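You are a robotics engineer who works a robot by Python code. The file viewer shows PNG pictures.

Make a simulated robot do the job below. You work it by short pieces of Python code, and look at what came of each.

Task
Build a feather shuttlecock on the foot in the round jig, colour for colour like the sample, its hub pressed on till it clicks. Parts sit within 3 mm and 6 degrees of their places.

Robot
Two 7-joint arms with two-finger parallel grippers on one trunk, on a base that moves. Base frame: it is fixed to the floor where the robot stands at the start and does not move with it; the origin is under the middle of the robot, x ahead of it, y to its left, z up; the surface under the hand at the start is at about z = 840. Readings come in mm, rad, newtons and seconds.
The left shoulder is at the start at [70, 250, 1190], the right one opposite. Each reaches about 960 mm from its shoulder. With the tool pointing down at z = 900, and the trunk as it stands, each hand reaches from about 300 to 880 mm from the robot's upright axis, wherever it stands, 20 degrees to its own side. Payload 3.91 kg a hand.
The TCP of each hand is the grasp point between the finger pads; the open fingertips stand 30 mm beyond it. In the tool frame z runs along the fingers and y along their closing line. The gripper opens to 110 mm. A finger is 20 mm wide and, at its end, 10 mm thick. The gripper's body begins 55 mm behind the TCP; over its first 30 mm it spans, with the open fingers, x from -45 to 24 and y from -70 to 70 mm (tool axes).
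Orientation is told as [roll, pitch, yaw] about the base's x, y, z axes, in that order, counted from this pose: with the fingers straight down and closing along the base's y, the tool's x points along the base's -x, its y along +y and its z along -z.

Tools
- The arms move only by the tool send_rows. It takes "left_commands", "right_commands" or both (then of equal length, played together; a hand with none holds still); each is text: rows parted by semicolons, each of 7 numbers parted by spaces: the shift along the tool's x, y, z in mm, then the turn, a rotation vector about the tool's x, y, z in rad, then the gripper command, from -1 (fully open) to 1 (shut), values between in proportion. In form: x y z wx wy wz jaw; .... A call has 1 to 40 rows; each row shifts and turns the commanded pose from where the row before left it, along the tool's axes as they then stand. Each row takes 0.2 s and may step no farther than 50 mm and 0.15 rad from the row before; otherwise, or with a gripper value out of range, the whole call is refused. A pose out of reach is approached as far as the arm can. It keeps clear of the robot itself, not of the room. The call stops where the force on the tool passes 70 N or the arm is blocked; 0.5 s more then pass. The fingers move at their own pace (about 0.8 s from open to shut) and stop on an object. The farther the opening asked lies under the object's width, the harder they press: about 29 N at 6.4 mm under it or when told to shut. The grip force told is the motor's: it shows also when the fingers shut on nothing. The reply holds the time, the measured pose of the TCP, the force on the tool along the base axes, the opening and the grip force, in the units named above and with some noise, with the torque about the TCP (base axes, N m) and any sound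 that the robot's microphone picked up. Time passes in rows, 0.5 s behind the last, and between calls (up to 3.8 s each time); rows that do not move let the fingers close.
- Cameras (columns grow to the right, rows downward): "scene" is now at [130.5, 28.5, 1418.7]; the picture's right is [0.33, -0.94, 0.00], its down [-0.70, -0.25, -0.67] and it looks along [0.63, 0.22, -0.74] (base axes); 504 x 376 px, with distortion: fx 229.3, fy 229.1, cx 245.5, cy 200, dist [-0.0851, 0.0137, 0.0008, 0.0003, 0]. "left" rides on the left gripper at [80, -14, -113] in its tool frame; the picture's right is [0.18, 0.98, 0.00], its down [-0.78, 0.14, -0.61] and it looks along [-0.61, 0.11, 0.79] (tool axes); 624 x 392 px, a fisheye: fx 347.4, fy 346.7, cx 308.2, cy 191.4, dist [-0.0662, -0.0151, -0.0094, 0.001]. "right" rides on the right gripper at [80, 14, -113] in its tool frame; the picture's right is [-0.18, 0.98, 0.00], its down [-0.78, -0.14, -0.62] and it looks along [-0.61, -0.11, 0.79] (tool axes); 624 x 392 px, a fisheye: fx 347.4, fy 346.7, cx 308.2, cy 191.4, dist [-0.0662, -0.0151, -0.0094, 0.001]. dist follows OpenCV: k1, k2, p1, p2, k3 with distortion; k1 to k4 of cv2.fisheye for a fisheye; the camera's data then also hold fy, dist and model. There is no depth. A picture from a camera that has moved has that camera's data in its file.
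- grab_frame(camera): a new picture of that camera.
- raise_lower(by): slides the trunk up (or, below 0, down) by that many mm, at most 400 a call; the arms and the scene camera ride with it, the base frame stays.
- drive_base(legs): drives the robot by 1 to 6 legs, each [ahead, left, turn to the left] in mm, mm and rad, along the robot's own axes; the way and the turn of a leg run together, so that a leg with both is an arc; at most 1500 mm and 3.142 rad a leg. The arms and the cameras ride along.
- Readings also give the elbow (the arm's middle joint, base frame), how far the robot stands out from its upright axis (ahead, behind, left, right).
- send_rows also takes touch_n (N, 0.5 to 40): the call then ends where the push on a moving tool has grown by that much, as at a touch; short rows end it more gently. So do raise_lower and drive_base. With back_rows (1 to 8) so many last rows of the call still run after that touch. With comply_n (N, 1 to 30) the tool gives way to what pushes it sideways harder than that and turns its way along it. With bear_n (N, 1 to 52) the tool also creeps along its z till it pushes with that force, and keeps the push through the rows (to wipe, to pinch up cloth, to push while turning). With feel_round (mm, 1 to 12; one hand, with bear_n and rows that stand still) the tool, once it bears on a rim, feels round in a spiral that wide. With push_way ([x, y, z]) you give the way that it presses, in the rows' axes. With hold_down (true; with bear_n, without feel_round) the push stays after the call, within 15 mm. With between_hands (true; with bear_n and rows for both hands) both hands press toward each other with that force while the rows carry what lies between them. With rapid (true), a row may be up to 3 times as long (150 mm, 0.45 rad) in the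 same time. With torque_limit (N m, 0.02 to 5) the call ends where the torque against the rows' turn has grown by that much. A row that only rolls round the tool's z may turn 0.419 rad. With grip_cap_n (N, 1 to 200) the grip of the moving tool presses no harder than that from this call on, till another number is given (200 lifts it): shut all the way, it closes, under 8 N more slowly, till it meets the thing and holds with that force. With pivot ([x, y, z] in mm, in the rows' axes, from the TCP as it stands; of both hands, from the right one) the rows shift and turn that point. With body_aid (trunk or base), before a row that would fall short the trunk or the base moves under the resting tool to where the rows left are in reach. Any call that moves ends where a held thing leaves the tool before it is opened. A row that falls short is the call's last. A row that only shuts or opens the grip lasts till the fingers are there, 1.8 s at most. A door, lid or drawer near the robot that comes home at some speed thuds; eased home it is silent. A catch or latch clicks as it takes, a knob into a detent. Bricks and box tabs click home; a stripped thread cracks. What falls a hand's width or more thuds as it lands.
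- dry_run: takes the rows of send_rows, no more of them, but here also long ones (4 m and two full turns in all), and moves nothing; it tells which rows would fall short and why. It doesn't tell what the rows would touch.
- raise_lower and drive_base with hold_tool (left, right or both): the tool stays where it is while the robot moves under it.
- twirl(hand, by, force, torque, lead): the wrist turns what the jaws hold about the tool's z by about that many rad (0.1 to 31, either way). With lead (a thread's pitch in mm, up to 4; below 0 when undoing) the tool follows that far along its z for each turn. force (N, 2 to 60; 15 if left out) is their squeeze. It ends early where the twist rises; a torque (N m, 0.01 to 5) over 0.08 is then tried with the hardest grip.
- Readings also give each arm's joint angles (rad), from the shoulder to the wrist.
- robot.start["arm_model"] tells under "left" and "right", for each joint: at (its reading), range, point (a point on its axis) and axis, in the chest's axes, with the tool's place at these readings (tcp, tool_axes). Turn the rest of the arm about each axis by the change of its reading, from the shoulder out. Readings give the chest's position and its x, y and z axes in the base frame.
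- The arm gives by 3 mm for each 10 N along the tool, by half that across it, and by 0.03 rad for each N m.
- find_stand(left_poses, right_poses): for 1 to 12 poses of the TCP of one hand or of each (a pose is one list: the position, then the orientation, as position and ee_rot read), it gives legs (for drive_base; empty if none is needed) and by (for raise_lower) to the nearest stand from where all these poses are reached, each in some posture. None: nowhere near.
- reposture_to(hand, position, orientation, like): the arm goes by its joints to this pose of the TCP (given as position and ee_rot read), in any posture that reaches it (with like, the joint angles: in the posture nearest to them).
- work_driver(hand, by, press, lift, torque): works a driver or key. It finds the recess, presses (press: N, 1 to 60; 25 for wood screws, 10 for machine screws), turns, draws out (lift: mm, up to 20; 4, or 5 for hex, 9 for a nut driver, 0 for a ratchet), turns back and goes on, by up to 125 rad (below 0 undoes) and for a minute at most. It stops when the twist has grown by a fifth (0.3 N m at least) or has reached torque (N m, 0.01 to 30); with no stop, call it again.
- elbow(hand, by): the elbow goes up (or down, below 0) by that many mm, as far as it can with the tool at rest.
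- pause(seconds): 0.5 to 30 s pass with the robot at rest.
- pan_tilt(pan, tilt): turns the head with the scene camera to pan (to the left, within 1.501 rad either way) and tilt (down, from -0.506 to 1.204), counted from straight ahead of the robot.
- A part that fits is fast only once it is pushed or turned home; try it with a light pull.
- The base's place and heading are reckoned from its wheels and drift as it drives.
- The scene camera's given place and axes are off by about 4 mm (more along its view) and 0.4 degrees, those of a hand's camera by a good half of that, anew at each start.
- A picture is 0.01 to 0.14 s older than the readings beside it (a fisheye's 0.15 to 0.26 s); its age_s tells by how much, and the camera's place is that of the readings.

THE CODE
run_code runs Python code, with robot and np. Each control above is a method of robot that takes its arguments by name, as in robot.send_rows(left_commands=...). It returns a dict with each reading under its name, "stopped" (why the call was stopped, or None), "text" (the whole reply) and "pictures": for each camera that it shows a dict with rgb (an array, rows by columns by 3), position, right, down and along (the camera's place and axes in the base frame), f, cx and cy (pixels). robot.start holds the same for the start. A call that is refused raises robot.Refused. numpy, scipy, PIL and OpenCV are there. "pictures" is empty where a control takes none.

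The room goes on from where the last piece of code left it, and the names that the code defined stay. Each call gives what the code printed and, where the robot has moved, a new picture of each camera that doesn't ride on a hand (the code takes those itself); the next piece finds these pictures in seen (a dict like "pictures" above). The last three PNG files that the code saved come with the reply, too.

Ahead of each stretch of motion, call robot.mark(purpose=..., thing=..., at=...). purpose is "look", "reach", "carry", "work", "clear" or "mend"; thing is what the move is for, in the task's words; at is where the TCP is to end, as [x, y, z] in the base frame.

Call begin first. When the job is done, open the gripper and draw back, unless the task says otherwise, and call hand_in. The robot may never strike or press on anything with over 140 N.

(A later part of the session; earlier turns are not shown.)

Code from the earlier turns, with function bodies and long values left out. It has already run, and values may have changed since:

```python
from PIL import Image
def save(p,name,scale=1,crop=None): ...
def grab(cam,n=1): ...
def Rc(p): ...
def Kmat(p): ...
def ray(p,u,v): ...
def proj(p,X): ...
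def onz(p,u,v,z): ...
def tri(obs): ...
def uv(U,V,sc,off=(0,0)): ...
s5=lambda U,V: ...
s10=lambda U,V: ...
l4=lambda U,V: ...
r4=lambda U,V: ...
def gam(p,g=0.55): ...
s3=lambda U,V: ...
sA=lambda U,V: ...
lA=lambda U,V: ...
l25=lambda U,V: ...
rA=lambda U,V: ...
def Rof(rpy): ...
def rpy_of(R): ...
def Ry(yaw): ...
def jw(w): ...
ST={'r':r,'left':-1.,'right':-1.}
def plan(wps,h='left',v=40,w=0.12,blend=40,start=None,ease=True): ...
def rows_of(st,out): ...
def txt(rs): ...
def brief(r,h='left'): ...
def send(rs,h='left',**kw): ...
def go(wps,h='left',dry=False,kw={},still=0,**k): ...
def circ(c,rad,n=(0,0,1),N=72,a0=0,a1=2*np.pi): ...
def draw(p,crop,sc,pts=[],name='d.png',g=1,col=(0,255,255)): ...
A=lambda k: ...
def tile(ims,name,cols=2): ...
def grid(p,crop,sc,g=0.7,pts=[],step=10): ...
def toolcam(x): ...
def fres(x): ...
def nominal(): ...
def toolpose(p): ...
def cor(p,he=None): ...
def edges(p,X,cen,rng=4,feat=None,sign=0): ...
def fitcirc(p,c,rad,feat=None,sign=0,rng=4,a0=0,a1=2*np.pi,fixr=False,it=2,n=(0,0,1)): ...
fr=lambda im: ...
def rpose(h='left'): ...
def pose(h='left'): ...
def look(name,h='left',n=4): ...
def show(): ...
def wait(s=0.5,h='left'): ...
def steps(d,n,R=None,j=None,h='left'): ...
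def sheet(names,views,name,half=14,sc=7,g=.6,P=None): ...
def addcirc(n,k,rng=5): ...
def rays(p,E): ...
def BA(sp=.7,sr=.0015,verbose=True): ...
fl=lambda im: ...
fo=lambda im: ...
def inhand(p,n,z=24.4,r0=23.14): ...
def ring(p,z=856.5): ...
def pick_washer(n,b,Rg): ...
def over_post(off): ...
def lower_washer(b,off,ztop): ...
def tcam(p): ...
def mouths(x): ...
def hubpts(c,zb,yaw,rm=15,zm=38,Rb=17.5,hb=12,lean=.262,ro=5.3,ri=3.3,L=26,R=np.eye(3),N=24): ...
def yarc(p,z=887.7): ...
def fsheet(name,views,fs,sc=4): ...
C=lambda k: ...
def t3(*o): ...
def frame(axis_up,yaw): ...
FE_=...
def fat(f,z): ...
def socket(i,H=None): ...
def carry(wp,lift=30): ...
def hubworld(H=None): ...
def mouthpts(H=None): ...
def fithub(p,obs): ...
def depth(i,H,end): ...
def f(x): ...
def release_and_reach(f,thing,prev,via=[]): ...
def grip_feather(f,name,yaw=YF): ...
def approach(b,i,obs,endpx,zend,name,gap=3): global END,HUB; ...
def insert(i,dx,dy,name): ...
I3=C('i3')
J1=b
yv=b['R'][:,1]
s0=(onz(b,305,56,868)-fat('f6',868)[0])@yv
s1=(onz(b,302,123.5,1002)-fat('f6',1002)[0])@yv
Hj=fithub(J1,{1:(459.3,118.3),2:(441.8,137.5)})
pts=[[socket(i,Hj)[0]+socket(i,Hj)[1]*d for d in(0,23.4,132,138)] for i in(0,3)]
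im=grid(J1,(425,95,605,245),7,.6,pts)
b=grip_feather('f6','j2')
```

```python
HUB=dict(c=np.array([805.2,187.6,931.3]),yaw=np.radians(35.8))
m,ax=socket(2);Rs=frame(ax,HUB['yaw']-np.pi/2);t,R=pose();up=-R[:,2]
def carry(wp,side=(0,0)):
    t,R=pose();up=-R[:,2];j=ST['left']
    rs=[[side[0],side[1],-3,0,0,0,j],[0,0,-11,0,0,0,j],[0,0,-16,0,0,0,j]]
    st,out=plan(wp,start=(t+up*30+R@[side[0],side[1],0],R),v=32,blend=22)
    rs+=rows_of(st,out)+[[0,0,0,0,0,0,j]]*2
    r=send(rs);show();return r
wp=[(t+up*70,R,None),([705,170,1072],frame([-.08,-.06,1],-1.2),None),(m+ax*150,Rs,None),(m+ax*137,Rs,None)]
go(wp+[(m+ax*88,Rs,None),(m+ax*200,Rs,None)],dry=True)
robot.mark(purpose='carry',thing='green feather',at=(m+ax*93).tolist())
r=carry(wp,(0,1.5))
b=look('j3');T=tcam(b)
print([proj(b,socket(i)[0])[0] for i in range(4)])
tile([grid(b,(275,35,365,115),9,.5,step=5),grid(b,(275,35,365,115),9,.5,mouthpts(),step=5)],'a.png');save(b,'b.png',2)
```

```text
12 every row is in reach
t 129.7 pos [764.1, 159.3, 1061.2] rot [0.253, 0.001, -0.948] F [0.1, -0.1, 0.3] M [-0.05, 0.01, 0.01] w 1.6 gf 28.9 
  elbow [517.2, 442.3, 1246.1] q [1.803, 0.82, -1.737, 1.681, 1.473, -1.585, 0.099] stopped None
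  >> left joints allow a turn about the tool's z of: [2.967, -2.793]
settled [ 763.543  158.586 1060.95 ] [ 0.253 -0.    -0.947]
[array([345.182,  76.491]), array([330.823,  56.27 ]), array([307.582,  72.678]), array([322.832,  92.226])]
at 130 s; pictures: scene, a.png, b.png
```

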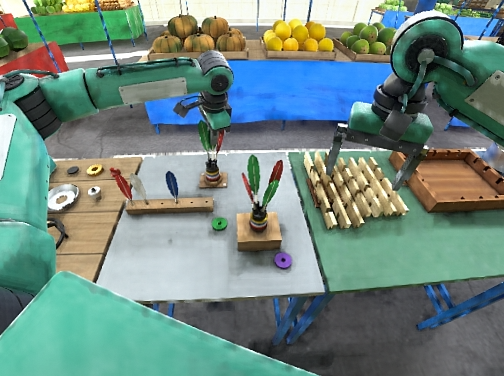

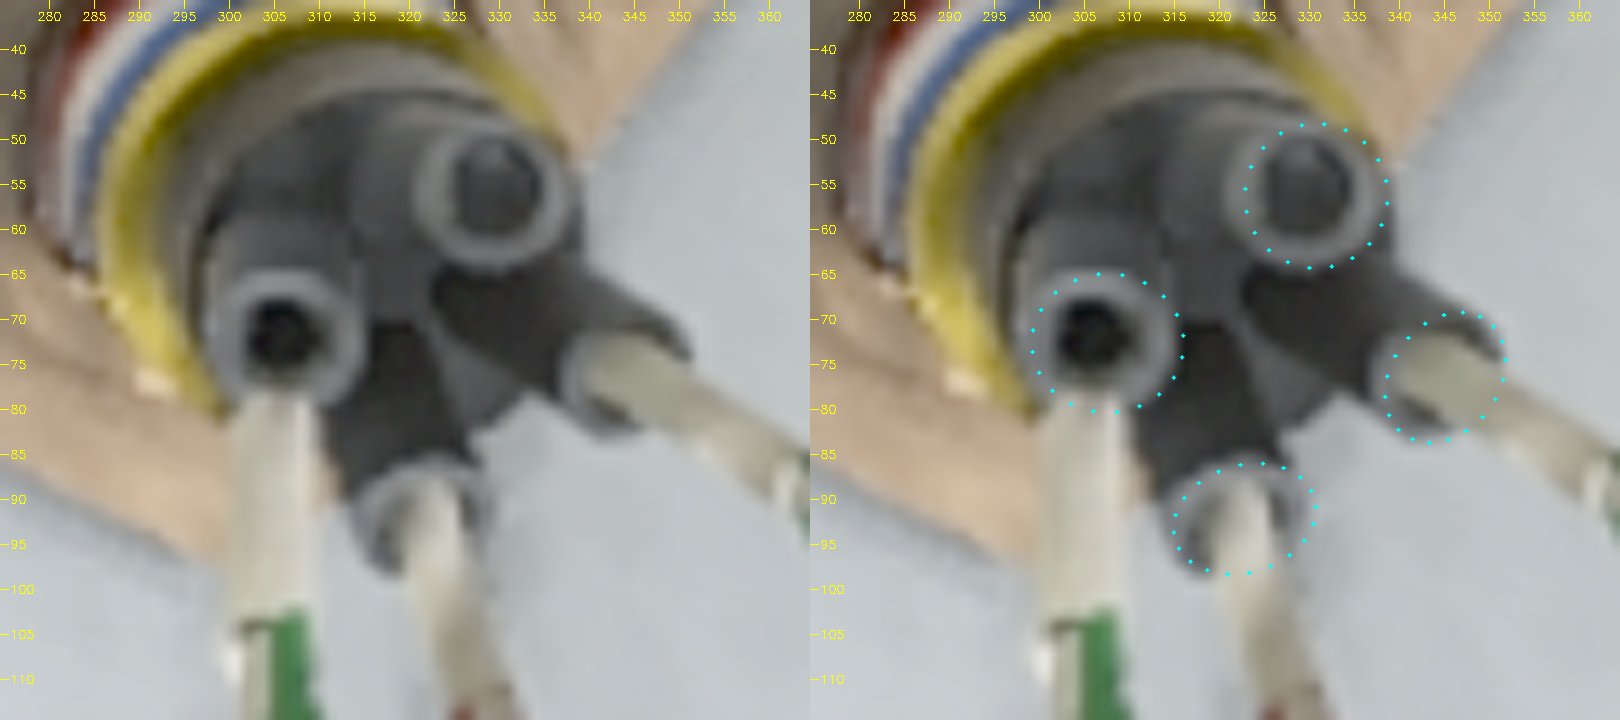

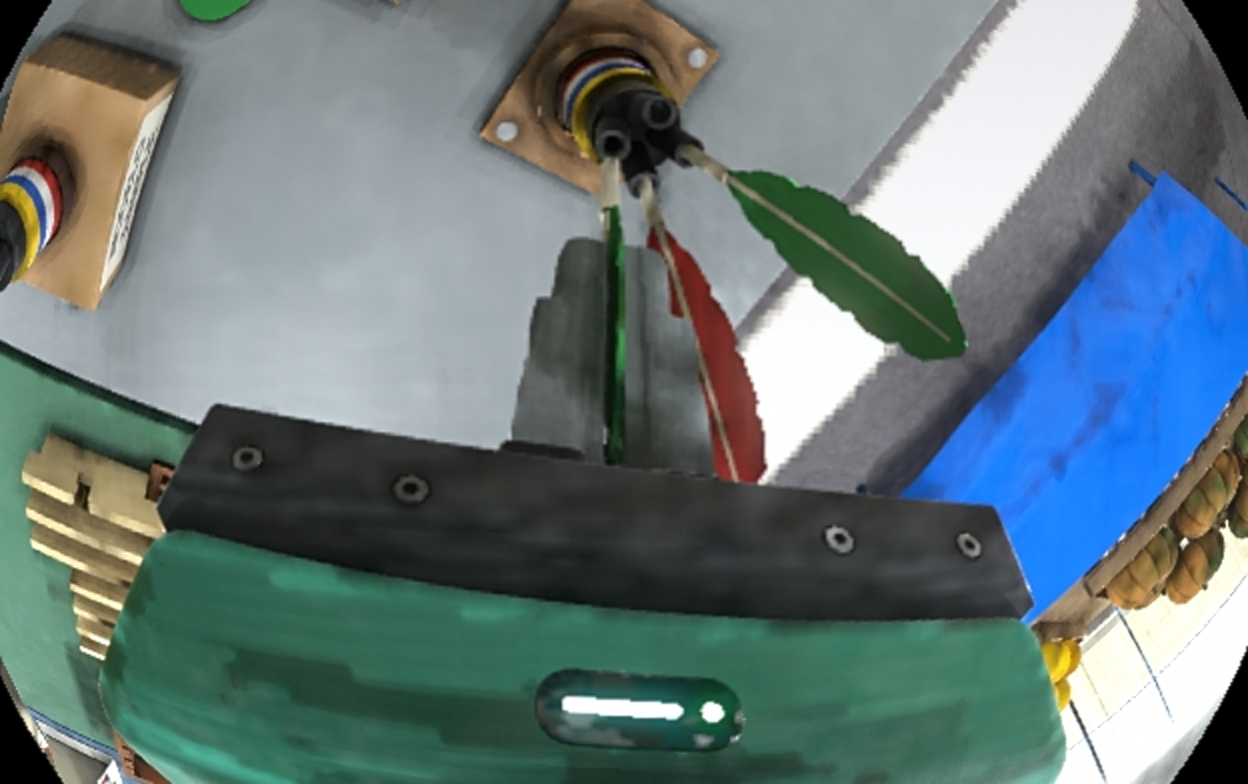

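```python
b=approach(b,2,{2:(306.2,72.4),1:(329.2,56.1),0:(344.2,76.2)},(305.0,77.6),114.7,'j4')
tile([grid(b,(280,45,355,115),11,.5,step=5),grid(b,(280,45,355,115),11,.5,mouthpts(),step=5)],'a.png')
```

```text
hub [804.278 187.043] 36.05830667730985 res 0.24034198544779883
mouth [ -0.727   0.776 134.131] axis [-0.002 -0.008 -1.   ] end [ -1.342   0.156 114.7  ]
t 130.7 pos [767.8, 161.9, 1044.7] rot [0.259, 0.0, -0.947] F [-1.2, 0.2, -0.4] M [0.0, 0.01, -0.01] w 1.6 gf 28.6 
  elbow [519.3, 444.8, 1241.8] q [1.778, 0.826, -1.744, 1.679, 1.447, -1.559, 0.098] stopped None
  >> left joints allow a turn about the tool's z of: [2.967, -2.967]
settled [ 766.806  162.118 1045.186] [ 0.26  -0.004 -0.947]
[array([343.916,  83.507]), array([328.577,  62.368]), array([303.959,  80.08 ]), array([320.31 , 100.396])] depth -2.990817881063416 end px [[304.978  81.67 ]]
at 131 s; pictures: scene, a.png
```

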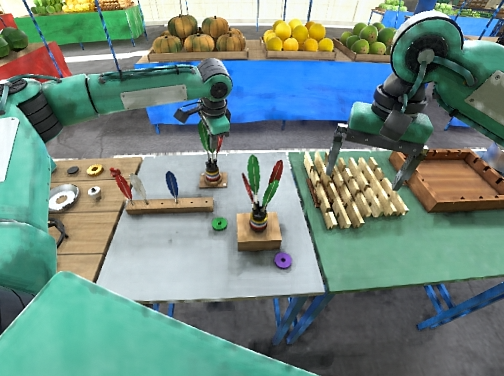

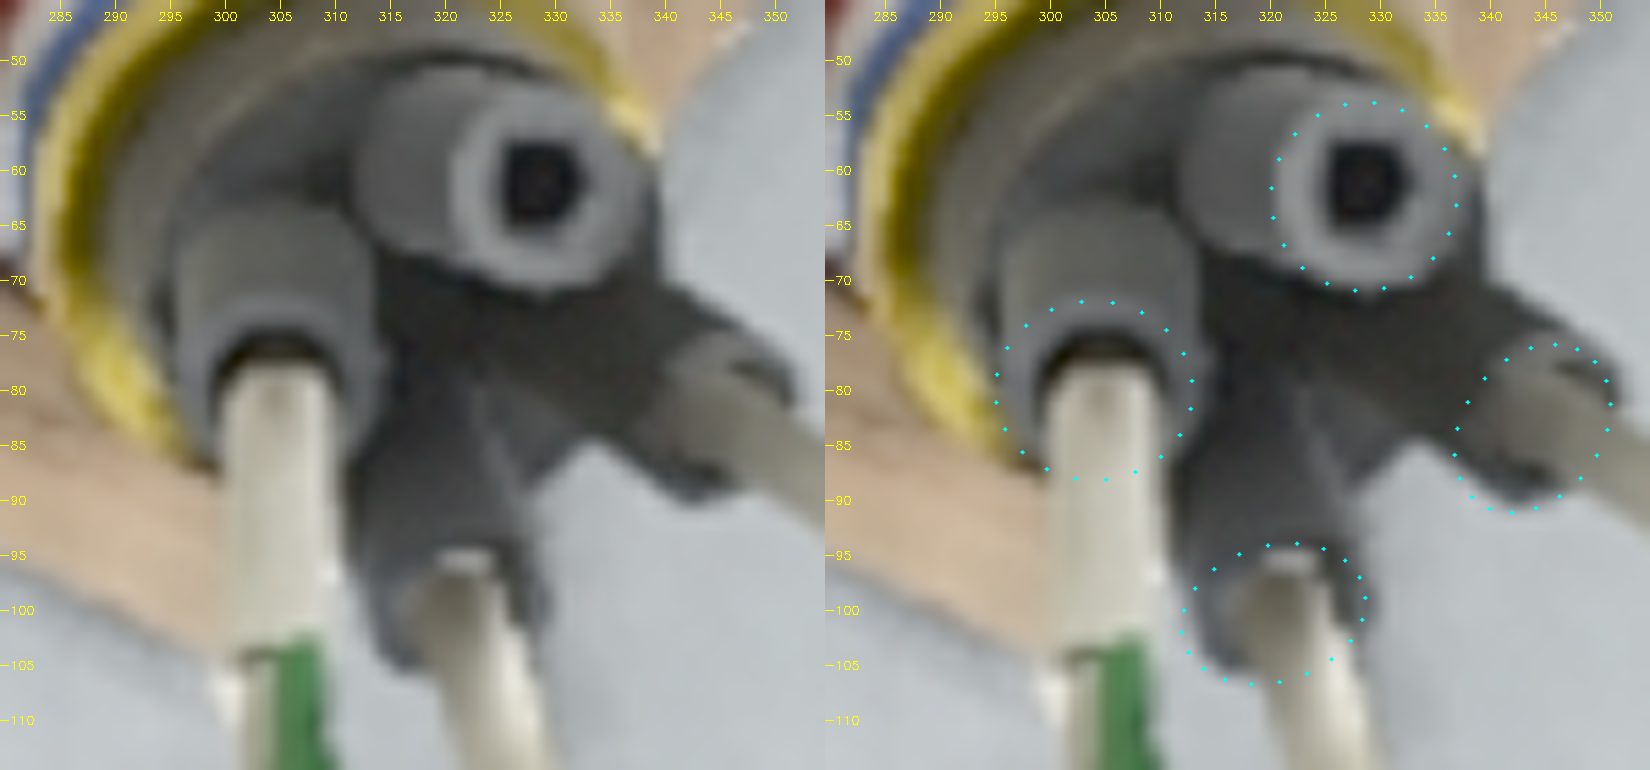

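```python
TH='green feather'
b=insert(2,.35,-.05,'j5')
```

```text
t 134.1 pos [773.6, 167.3, 1017.8] rot [0.257, 0.0, -0.947] F [-1.1, -0.5, 2.0] M [-0.03, 0.07, 0.03] w 1.6 gf 28.8 
  elbow [520.5, 441.2, 1232.6] q [1.738, 0.824, -1.766, 1.662, 1.417, -1.51, 0.094] stopped stopped in row 13 (left hand): the force on the tool changed by as much as was asked; the commanded pose now lies on the row's line, as far along as the tool got
  >> left joints allow a turn about the tool's z of: [2.967, -2.967]
  >> stopped in row 13 (left hand): the force on the tool changed by as much as was asked; the commanded pose now lies on the row's line, as far along as the tool got
settled [ 773.713  166.704 1018.927] [ 0.258 -0.001 -0.947]
depth 24.520800552764154
at 134 s; pictures: scene, a.png
```

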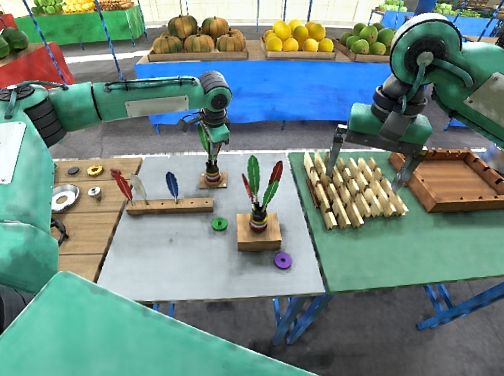

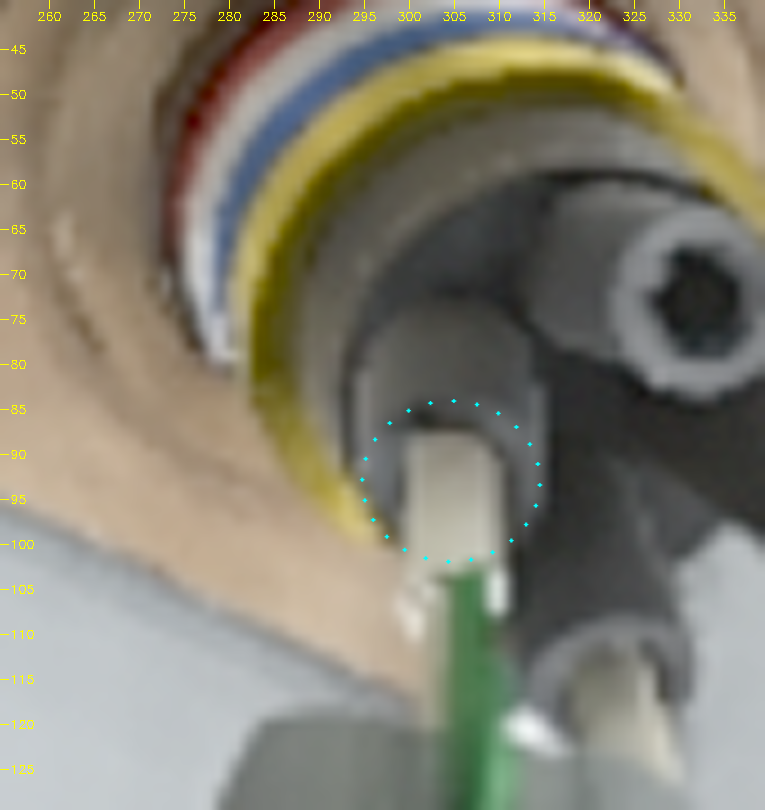

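```python
Rg=release_and_reach('f1','red feather','green feather',[([690,270,1110],Ry(-1.15),jw(24))])
b=look('k1')
tile([grid(b,(240,20,380,200),5,.7,[[fat('f1',z)[0] for z in(868,889,996,1002)]])],'a.png',1);save(b,'b.png',2)
```

```text
t 134.8 pos [773.7, 167.1, 1016.7] rot [0.257, 0.0, -0.947] F [0.2, -0.5, -0.9] M [-0.01, 0.0, -0.02] w 17.9 gf 0.2 
  elbow [520.7, 447.0, 1232.5] q [1.738, 0.829, -1.766, 1.667, 1.415, -1.508, 0.096] stopped None
  >> left joints allow a turn about the tool's z of: [2.967, -2.967]
t 138.1 pos [625.5, 406.6, 1045.3] rot [0.039, 0.043, -1.376] F [-0.4, 0.3, 0.1] M [0.02, 0.0, 0.0] w 23.7 gf 0.0 
  elbow [307.8, 602.5, 1193.4] q [1.754, 1.504, -1.628, 1.958, 1.567, -1.686, -0.726] stopped None
  >> left joints allow a turn about the tool's z of: [2.269, -3.665]
settled [ 625.272  406.683 1044.508] [ 0.041  0.042 -1.374]
at 138 s; pictures: scene, a.png, b.png
```

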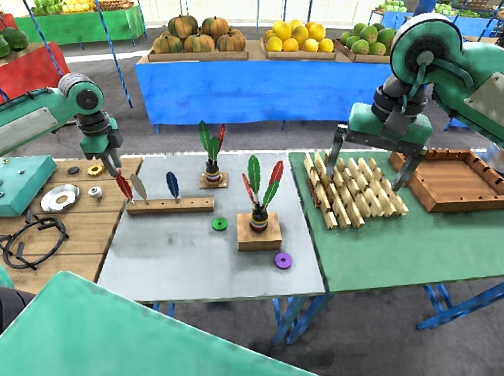

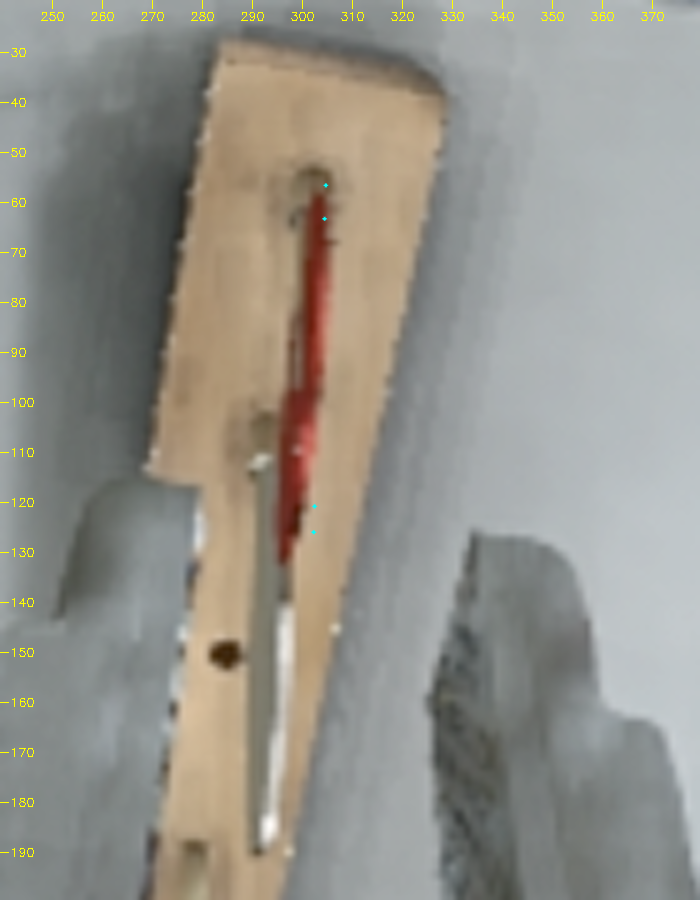

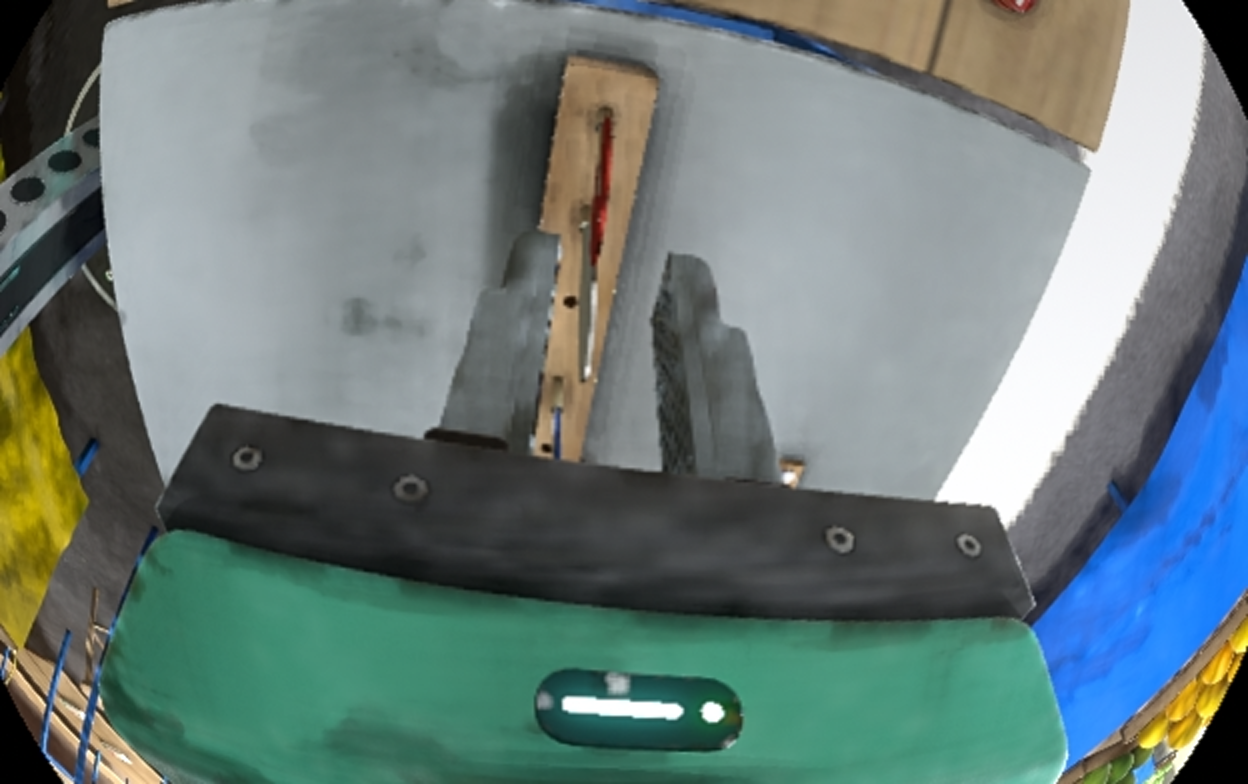

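```python
yv=b['R'][:,1]
s0=(onz(b,302,56.8,868)-fat('f1',868)[0])@yv;s1=(onz(b,297.5,126,1002)-fat('f1',1002)[0])@yv;print(s0,s1)
FE_['f1']=(np.array(FE_['f1'][0])+yv*s0*.8,np.array(FE_['f1'][1])+yv*s1*.8)
b=grip_feather('f1','k2')
HUB=dict(c=np.array([805.0,187.6,931.3]),yaw=np.radians(35.9))
m,ax=socket(1);Rs=frame(ax,HUB['yaw']-np.pi);t,R=pose();up=-R[:,2]
wp=[(t+up*70,R,None),([685,412,1068],Ry(-1.6),None),([745,300,1085],frame([-.08,.11,1],-2.2),None),(m+ax*152,Rs,None),(m+ax*137,Rs,None)]
go(wp+[(m+ax*88,Rs,None),(m+ax*200,Rs,None)],dry=True)
```

```text
-2.2192172709123597 -2.381806404896292
t 140.1 pos [625.1, 409.0, 959.5] rot [0.04, 0.043, -1.386] F [0.3, -0.5, -0.2] M [-0.01, -0.02, -0.02] w 16.0 gf 0.1 
  elbow [307.7, 605.5, 1185.2] q [1.602, 1.513, -1.7, 1.957, 1.475, -1.482, -0.733] stopped None
  >> left joints allow a turn about the tool's z of: [2.269, -3.665]
t 140.7 pos [625.8, 410.8, 959.9] rot [0.043, 0.045, -1.384] F [1.9, 0.9, 0.9] M [0.1, -0.08, -0.01] w 1.7 gf 28.7 
  elbow [307.7, 605.5, 1185.2] q [1.602, 1.513, -1.7, 1.957, 1.473, -1.48, -0.731] stopped None
  >> left joints allow a turn about the tool's z of: [2.269, -3.665]
settled [624.793 411.038 960.76 ] [ 0.04   0.041 -1.384]
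expected [array([ -0.621,   0.328, -35.311]), array([-0.737,  0.329, 71.86 ]), array([-0.76 ,  0.329, 92.894])]
18 every row is in reach
at 141 s; pictures: scene, a.png
```

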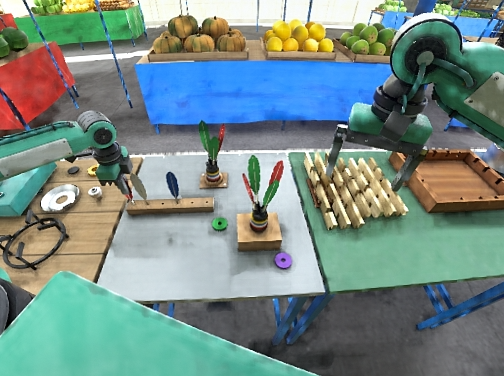

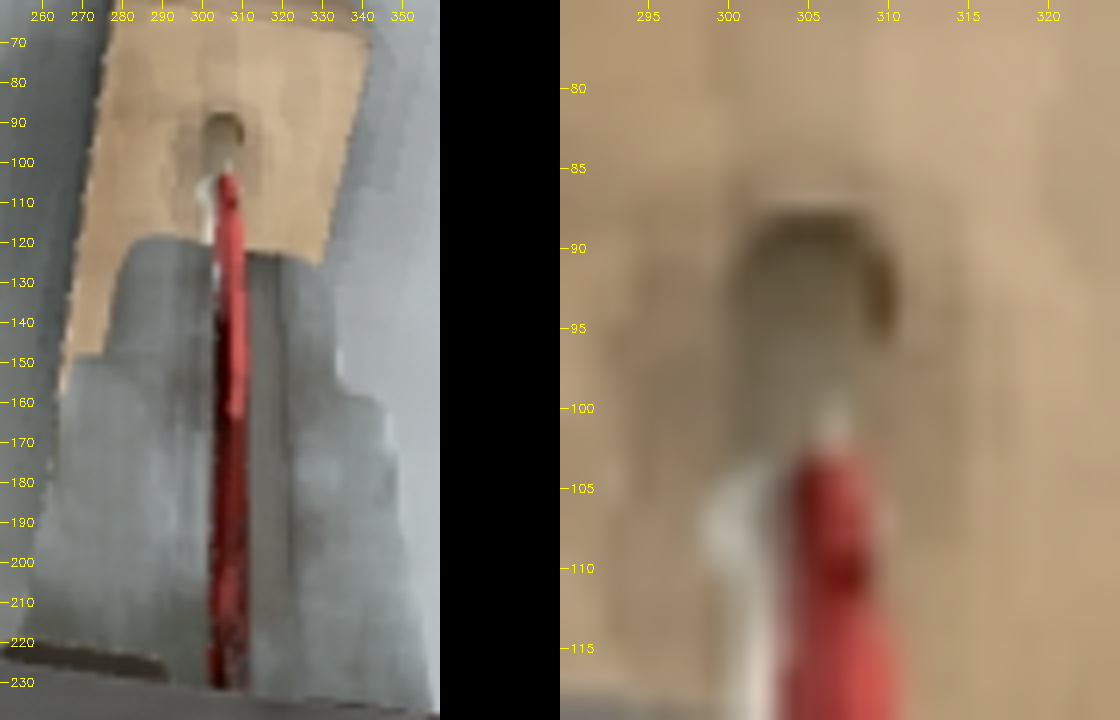

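```python
robot.mark(purpose='carry',thing='red feather',at=(m+ax*94).tolist())
r=carry(wp,(0,.7))
b=look('k3');T=tcam(b)
print([proj(b,socket(i)[0])[0] for i in range(4)])
tile([grid(b,(275,35,365,115),9,.5,step=5),grid(b,(275,35,365,115),9,.5,mouthpts(),step=5)],'a.png');save(b,'b.png',2)
```

```text
t 144.6 pos [776.0, 229.9, 1062.6] rot [0.262, 0.001, -2.51] F [0.1, 0.3, -0.3] M [0.02, 0.01, 0.01] w 1.7 gf 28.8 
  elbow [464.0, 511.4, 1217.2] q [1.724, 1.051, -1.621, 1.62, 1.689, -1.389, -1.74] stopped None
  >> left joints allow a turn about the tool's z of: [1.222, -4.712]
settled [ 777.087  229.993 1062.641] [ 0.262  0.    -2.508]
[array([328.225,  57.606]), array([305.085,  73.829]), array([320.087,  93.254]), array([342.336,  77.691])]
at 145 s; pictures: scene, a.png, b.png
```

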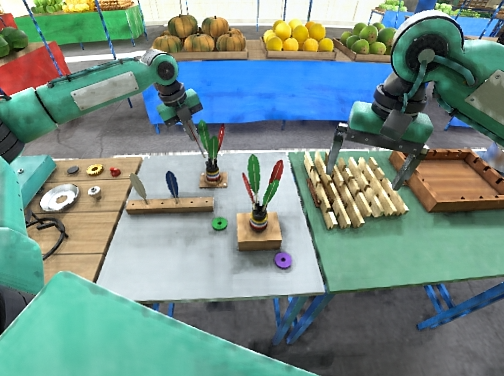

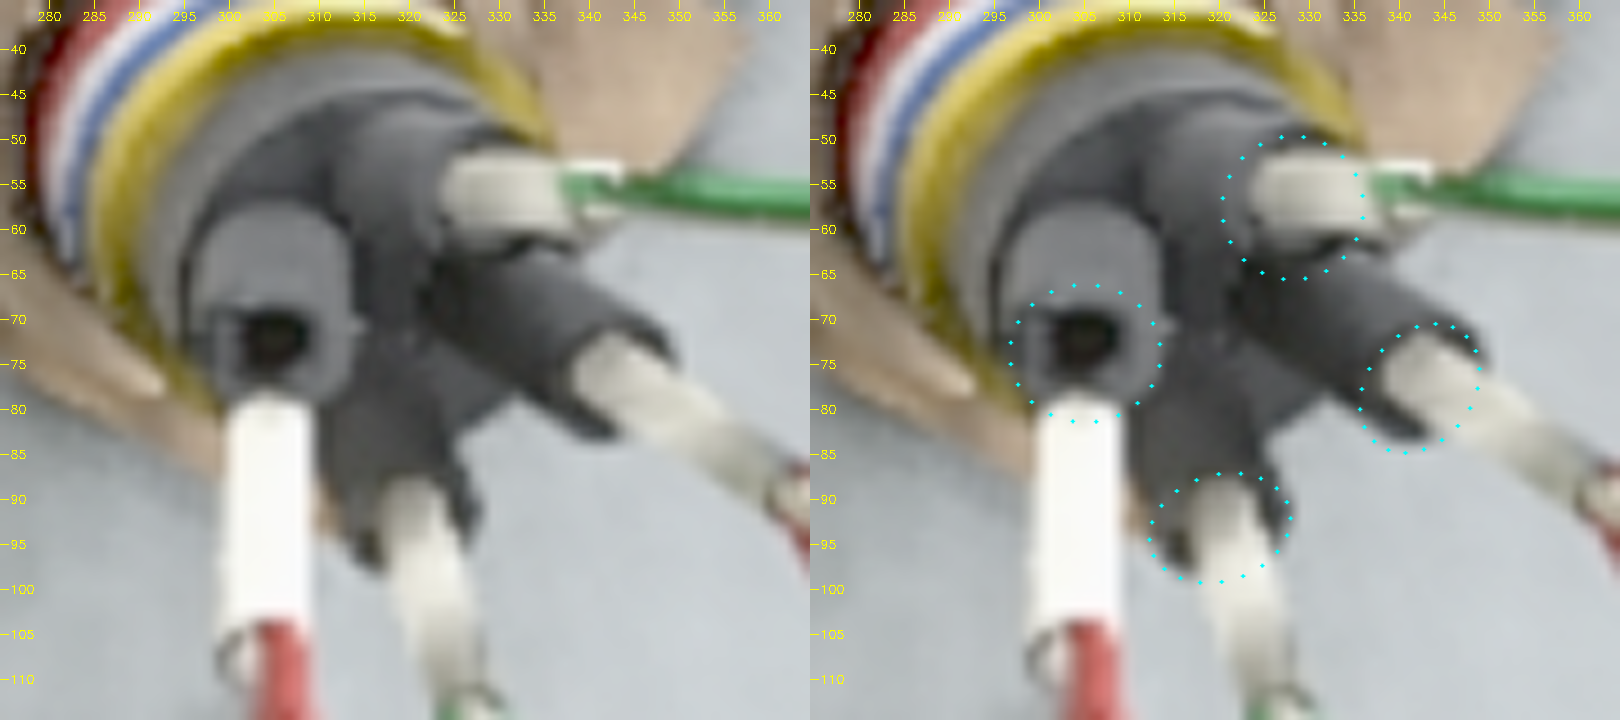

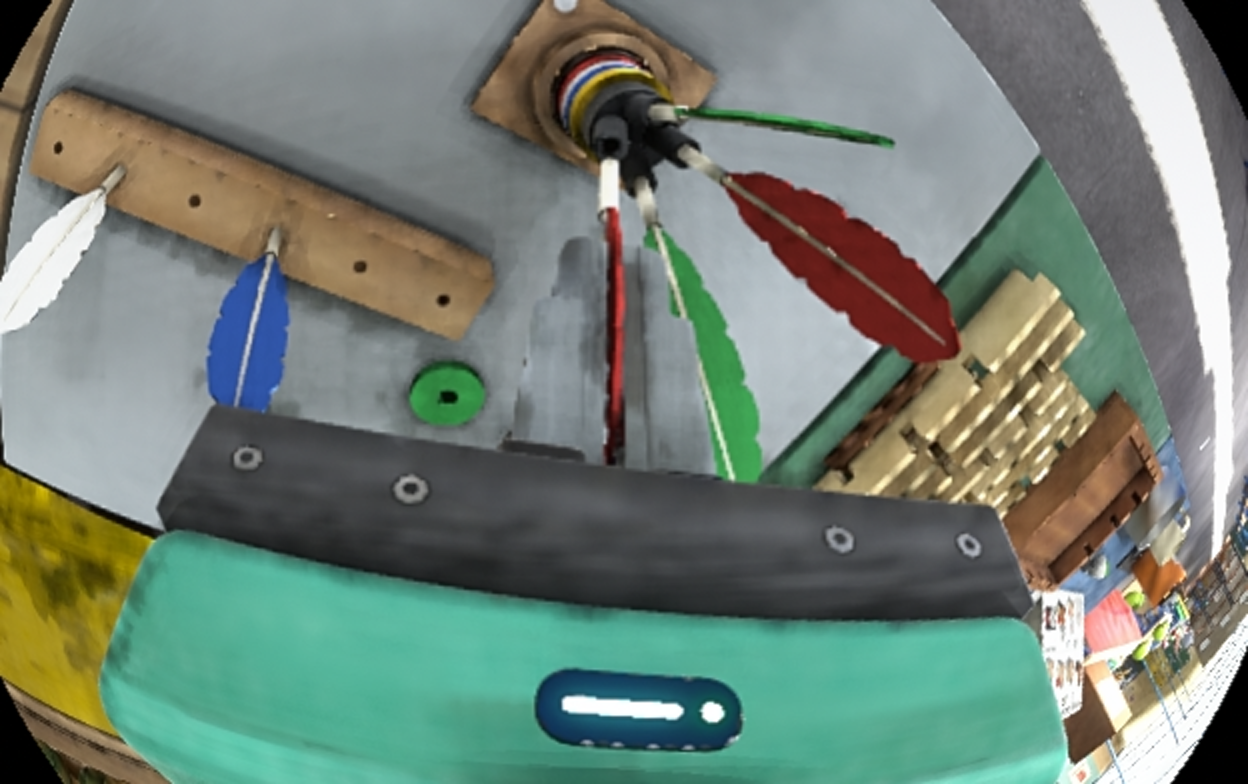

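```python
b=approach(b,1,{1:(305.1,72.6),2:(320.3,92.1),3:(342.7,76.6)},(304.4,78.2),116.8,'k4')
tile([grid(b,(280,45,355,115),11,.5,step=5),grid(b,(280,45,355,115),11,.5,mouthpts(),step=5)],'a.png')
```

```text
hub [805.776 188.232] 35.905877817366814 res 0.1577186049232182
mouth [ -1.546   0.18  136.012] axis [ 0.002 -0.    -1.   ] end [ -2.592  -0.068 116.8  ]
t 145.8 pos [781.6, 225.4, 1046.5] rot [0.262, 0.002, -2.51] F [-0.2, -0.4, -0.6] M [-0.02, 0.01, -0.03] w 1.7 gf 28.6 
  elbow [468.3, 507.0, 1211.8] q [1.698, 1.038, -1.623, 1.611, 1.676, -1.365, -1.738] stopped None
  >> left joints allow a turn about the tool's z of: [1.222, -4.712]
settled [ 781.291  227.415 1046.362] [ 0.263  0.001 -2.508]
[array([328.535,  64.836]), array([303.982,  82.212]), array([319.912, 102.511]), array([343.448,  85.927])] depth -2.306051648310605 end px [[304.381  82.229]]
at 146 s; pictures: scene, a.png
```

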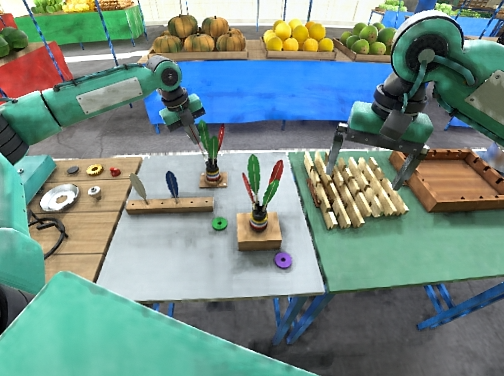

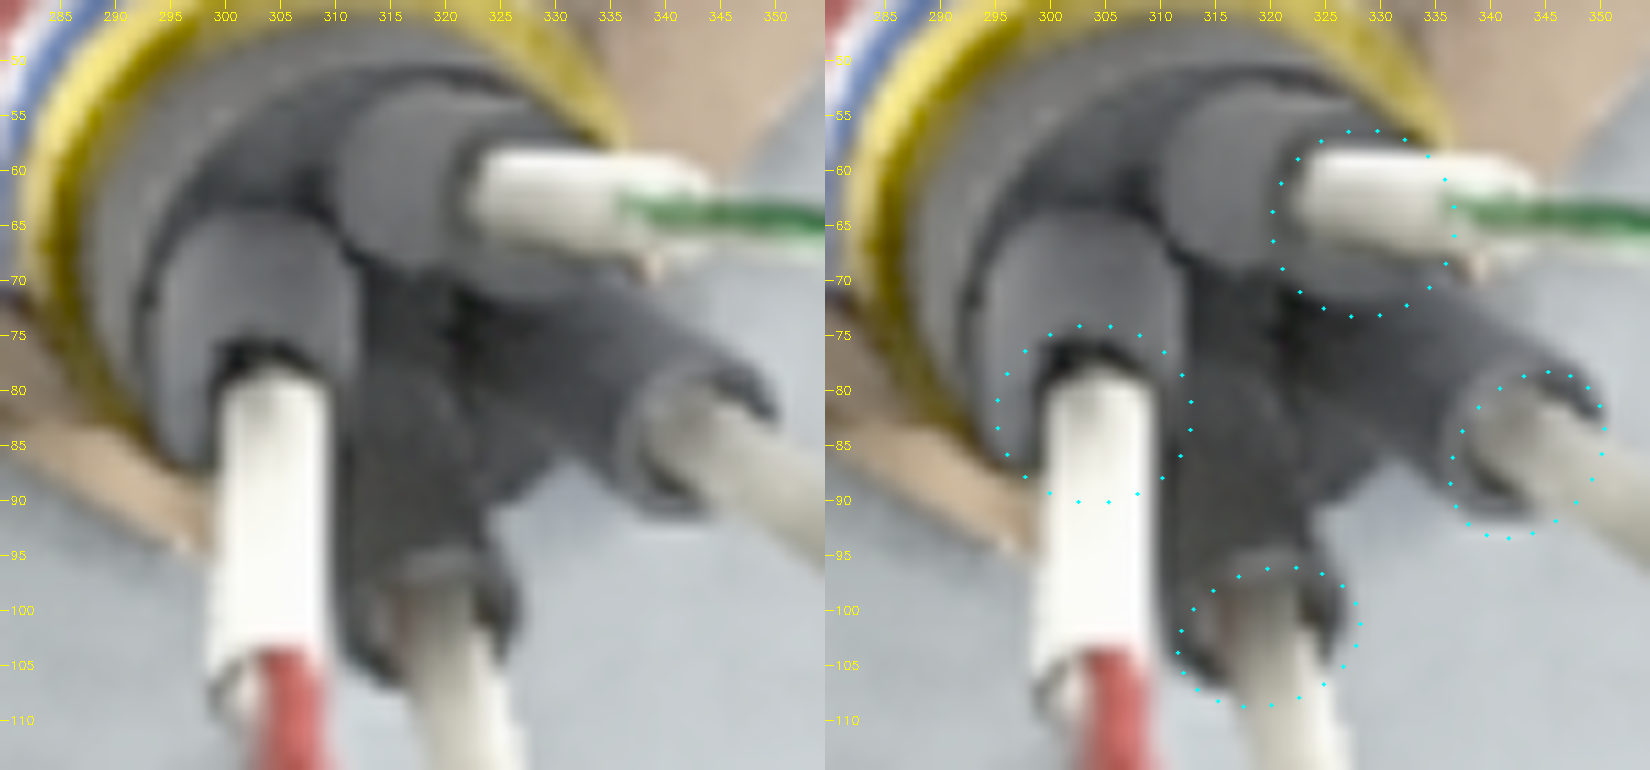

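```python
TH='red feather'
b=insert(1,.1,-.9,'k5')
```

```text
t 149.1 pos [785.8, 219.2, 1021.7] rot [0.259, 0.001, -2.51] F [-0.3, 2.5, 3.2] M [0.08, 0.05, -0.03] w 1.7 gf 29.3 
  elbow [471.4, 504.6, 1203.6] q [1.651, 1.021, -1.625, 1.599, 1.651, -1.326, -1.737] stopped stopped in row 13 (left hand): the force on the tool changed by as much as was asked; the commanded pose now lies on the row's line, as far along as the tool got
  >> left joints allow a turn about the tool's z of: [1.222, -4.712]
  >> stopped in row 13 (left hand): the force on the tool changed by as much as was asked; the commanded pose now lies on the row's line, as far along as the tool got
settled [ 785.382  220.687 1022.727] [ 0.259  0.    -2.509]
depth 22.552489651926706
at 149 s; pictures: scene, a.png
```

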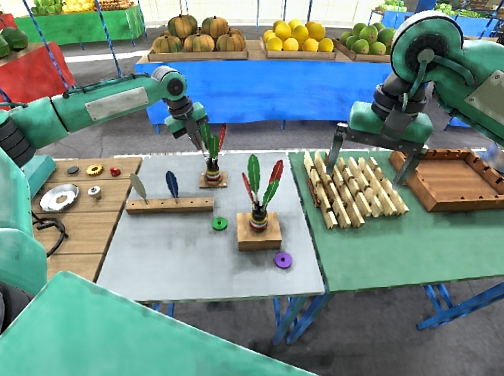

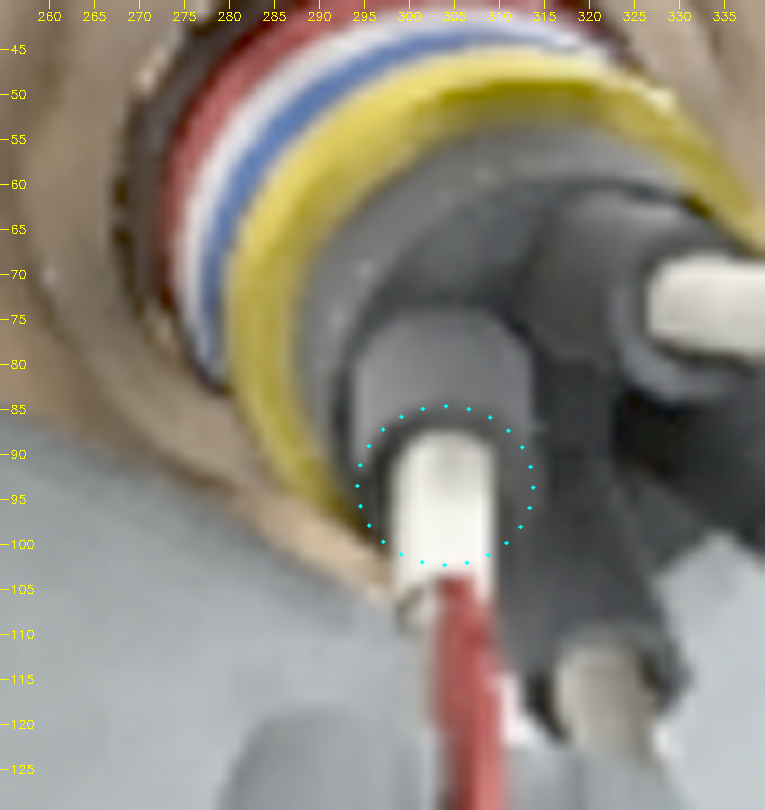

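```python
t,R=pose();up=-R[:,2]
robot.mark(purpose='clear',thing='shuttlecock',at=[640,270,1180])
send([[0,0,-1.5,0,0,0,jw(18)]])
go([(t+up*120,R,jw(18))],still=2,v=30);show()
a=look('z1')
Hz=HUB
def fpts(H): return [[socket(i,H)[0]+socket(i,H)[1]*d for d in(0,24,132)] for i in range(4)]
draw(a,(200,0,480,240),5,fpts(HUB),'a.png',g=.7)
go([([690,255,1165],frame([-.04,.05,1],-1.9),jw(60)),([640,270,1180],Ry(-1.3),-1)],still=3,blend=20,v=30);show()
b=look('z2');save(b,'b.png',2)
S=grab('scene',6);save(S,'s.png',7,(115,110,305,280))
```

```text
t 149.8 pos [785.2, 220.3, 1020.4] rot [0.258, -0.001, -2.507] F [-0.9, -0.3, -0.3] M [-0.05, -0.02, 0.03] w 17.9 gf 0.1 
  elbow [474.0, 503.1, 1202.5] q [1.651, 1.025, -1.623, 1.602, 1.651, -1.326, -1.737] stopped None
  >> left joints allow a turn about the tool's z of: [1.222, -4.712]
t 151.5 pos [767.7, 244.4, 1137.1] rot [0.26, -0.001, -2.507] F [-0.7, 0.7, -0.8] M [0.01, 0.0, 0.02] w 17.9 gf 0.0 
  elbow [453.8, 512.3, 1236.3] q [1.805, 1.059, -1.536, 1.597, 1.738, -1.548, -1.749] stopped None
  >> left joints allow a turn about the tool's z of: [1.222, -4.712]
settled [ 768.324  244.289 1138.787] [ 0.258 -0.001 -2.507]
t 154.6 pos [638.4, 270.7, 1177.7] rot [0.006, -0.003, -1.308] F [-0.2, 0.5, 0.4] M [-0.01, 0.02, 0.0] w 110.0 gf 0.0 
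  elbow [413.8, 543.3, 1255.3] q [1.997, 1.178, -1.59, 1.89, 1.843, -1.862, -0.356] stopped None
  >> left joints allow a turn about the tool's z of: [2.618, -3.316]
settled [ 638.116  270.35  1178.869] [ 0.004 -0.006 -1.307]
at 155 s; pictures: scene, a.png, b.png, s.png
```

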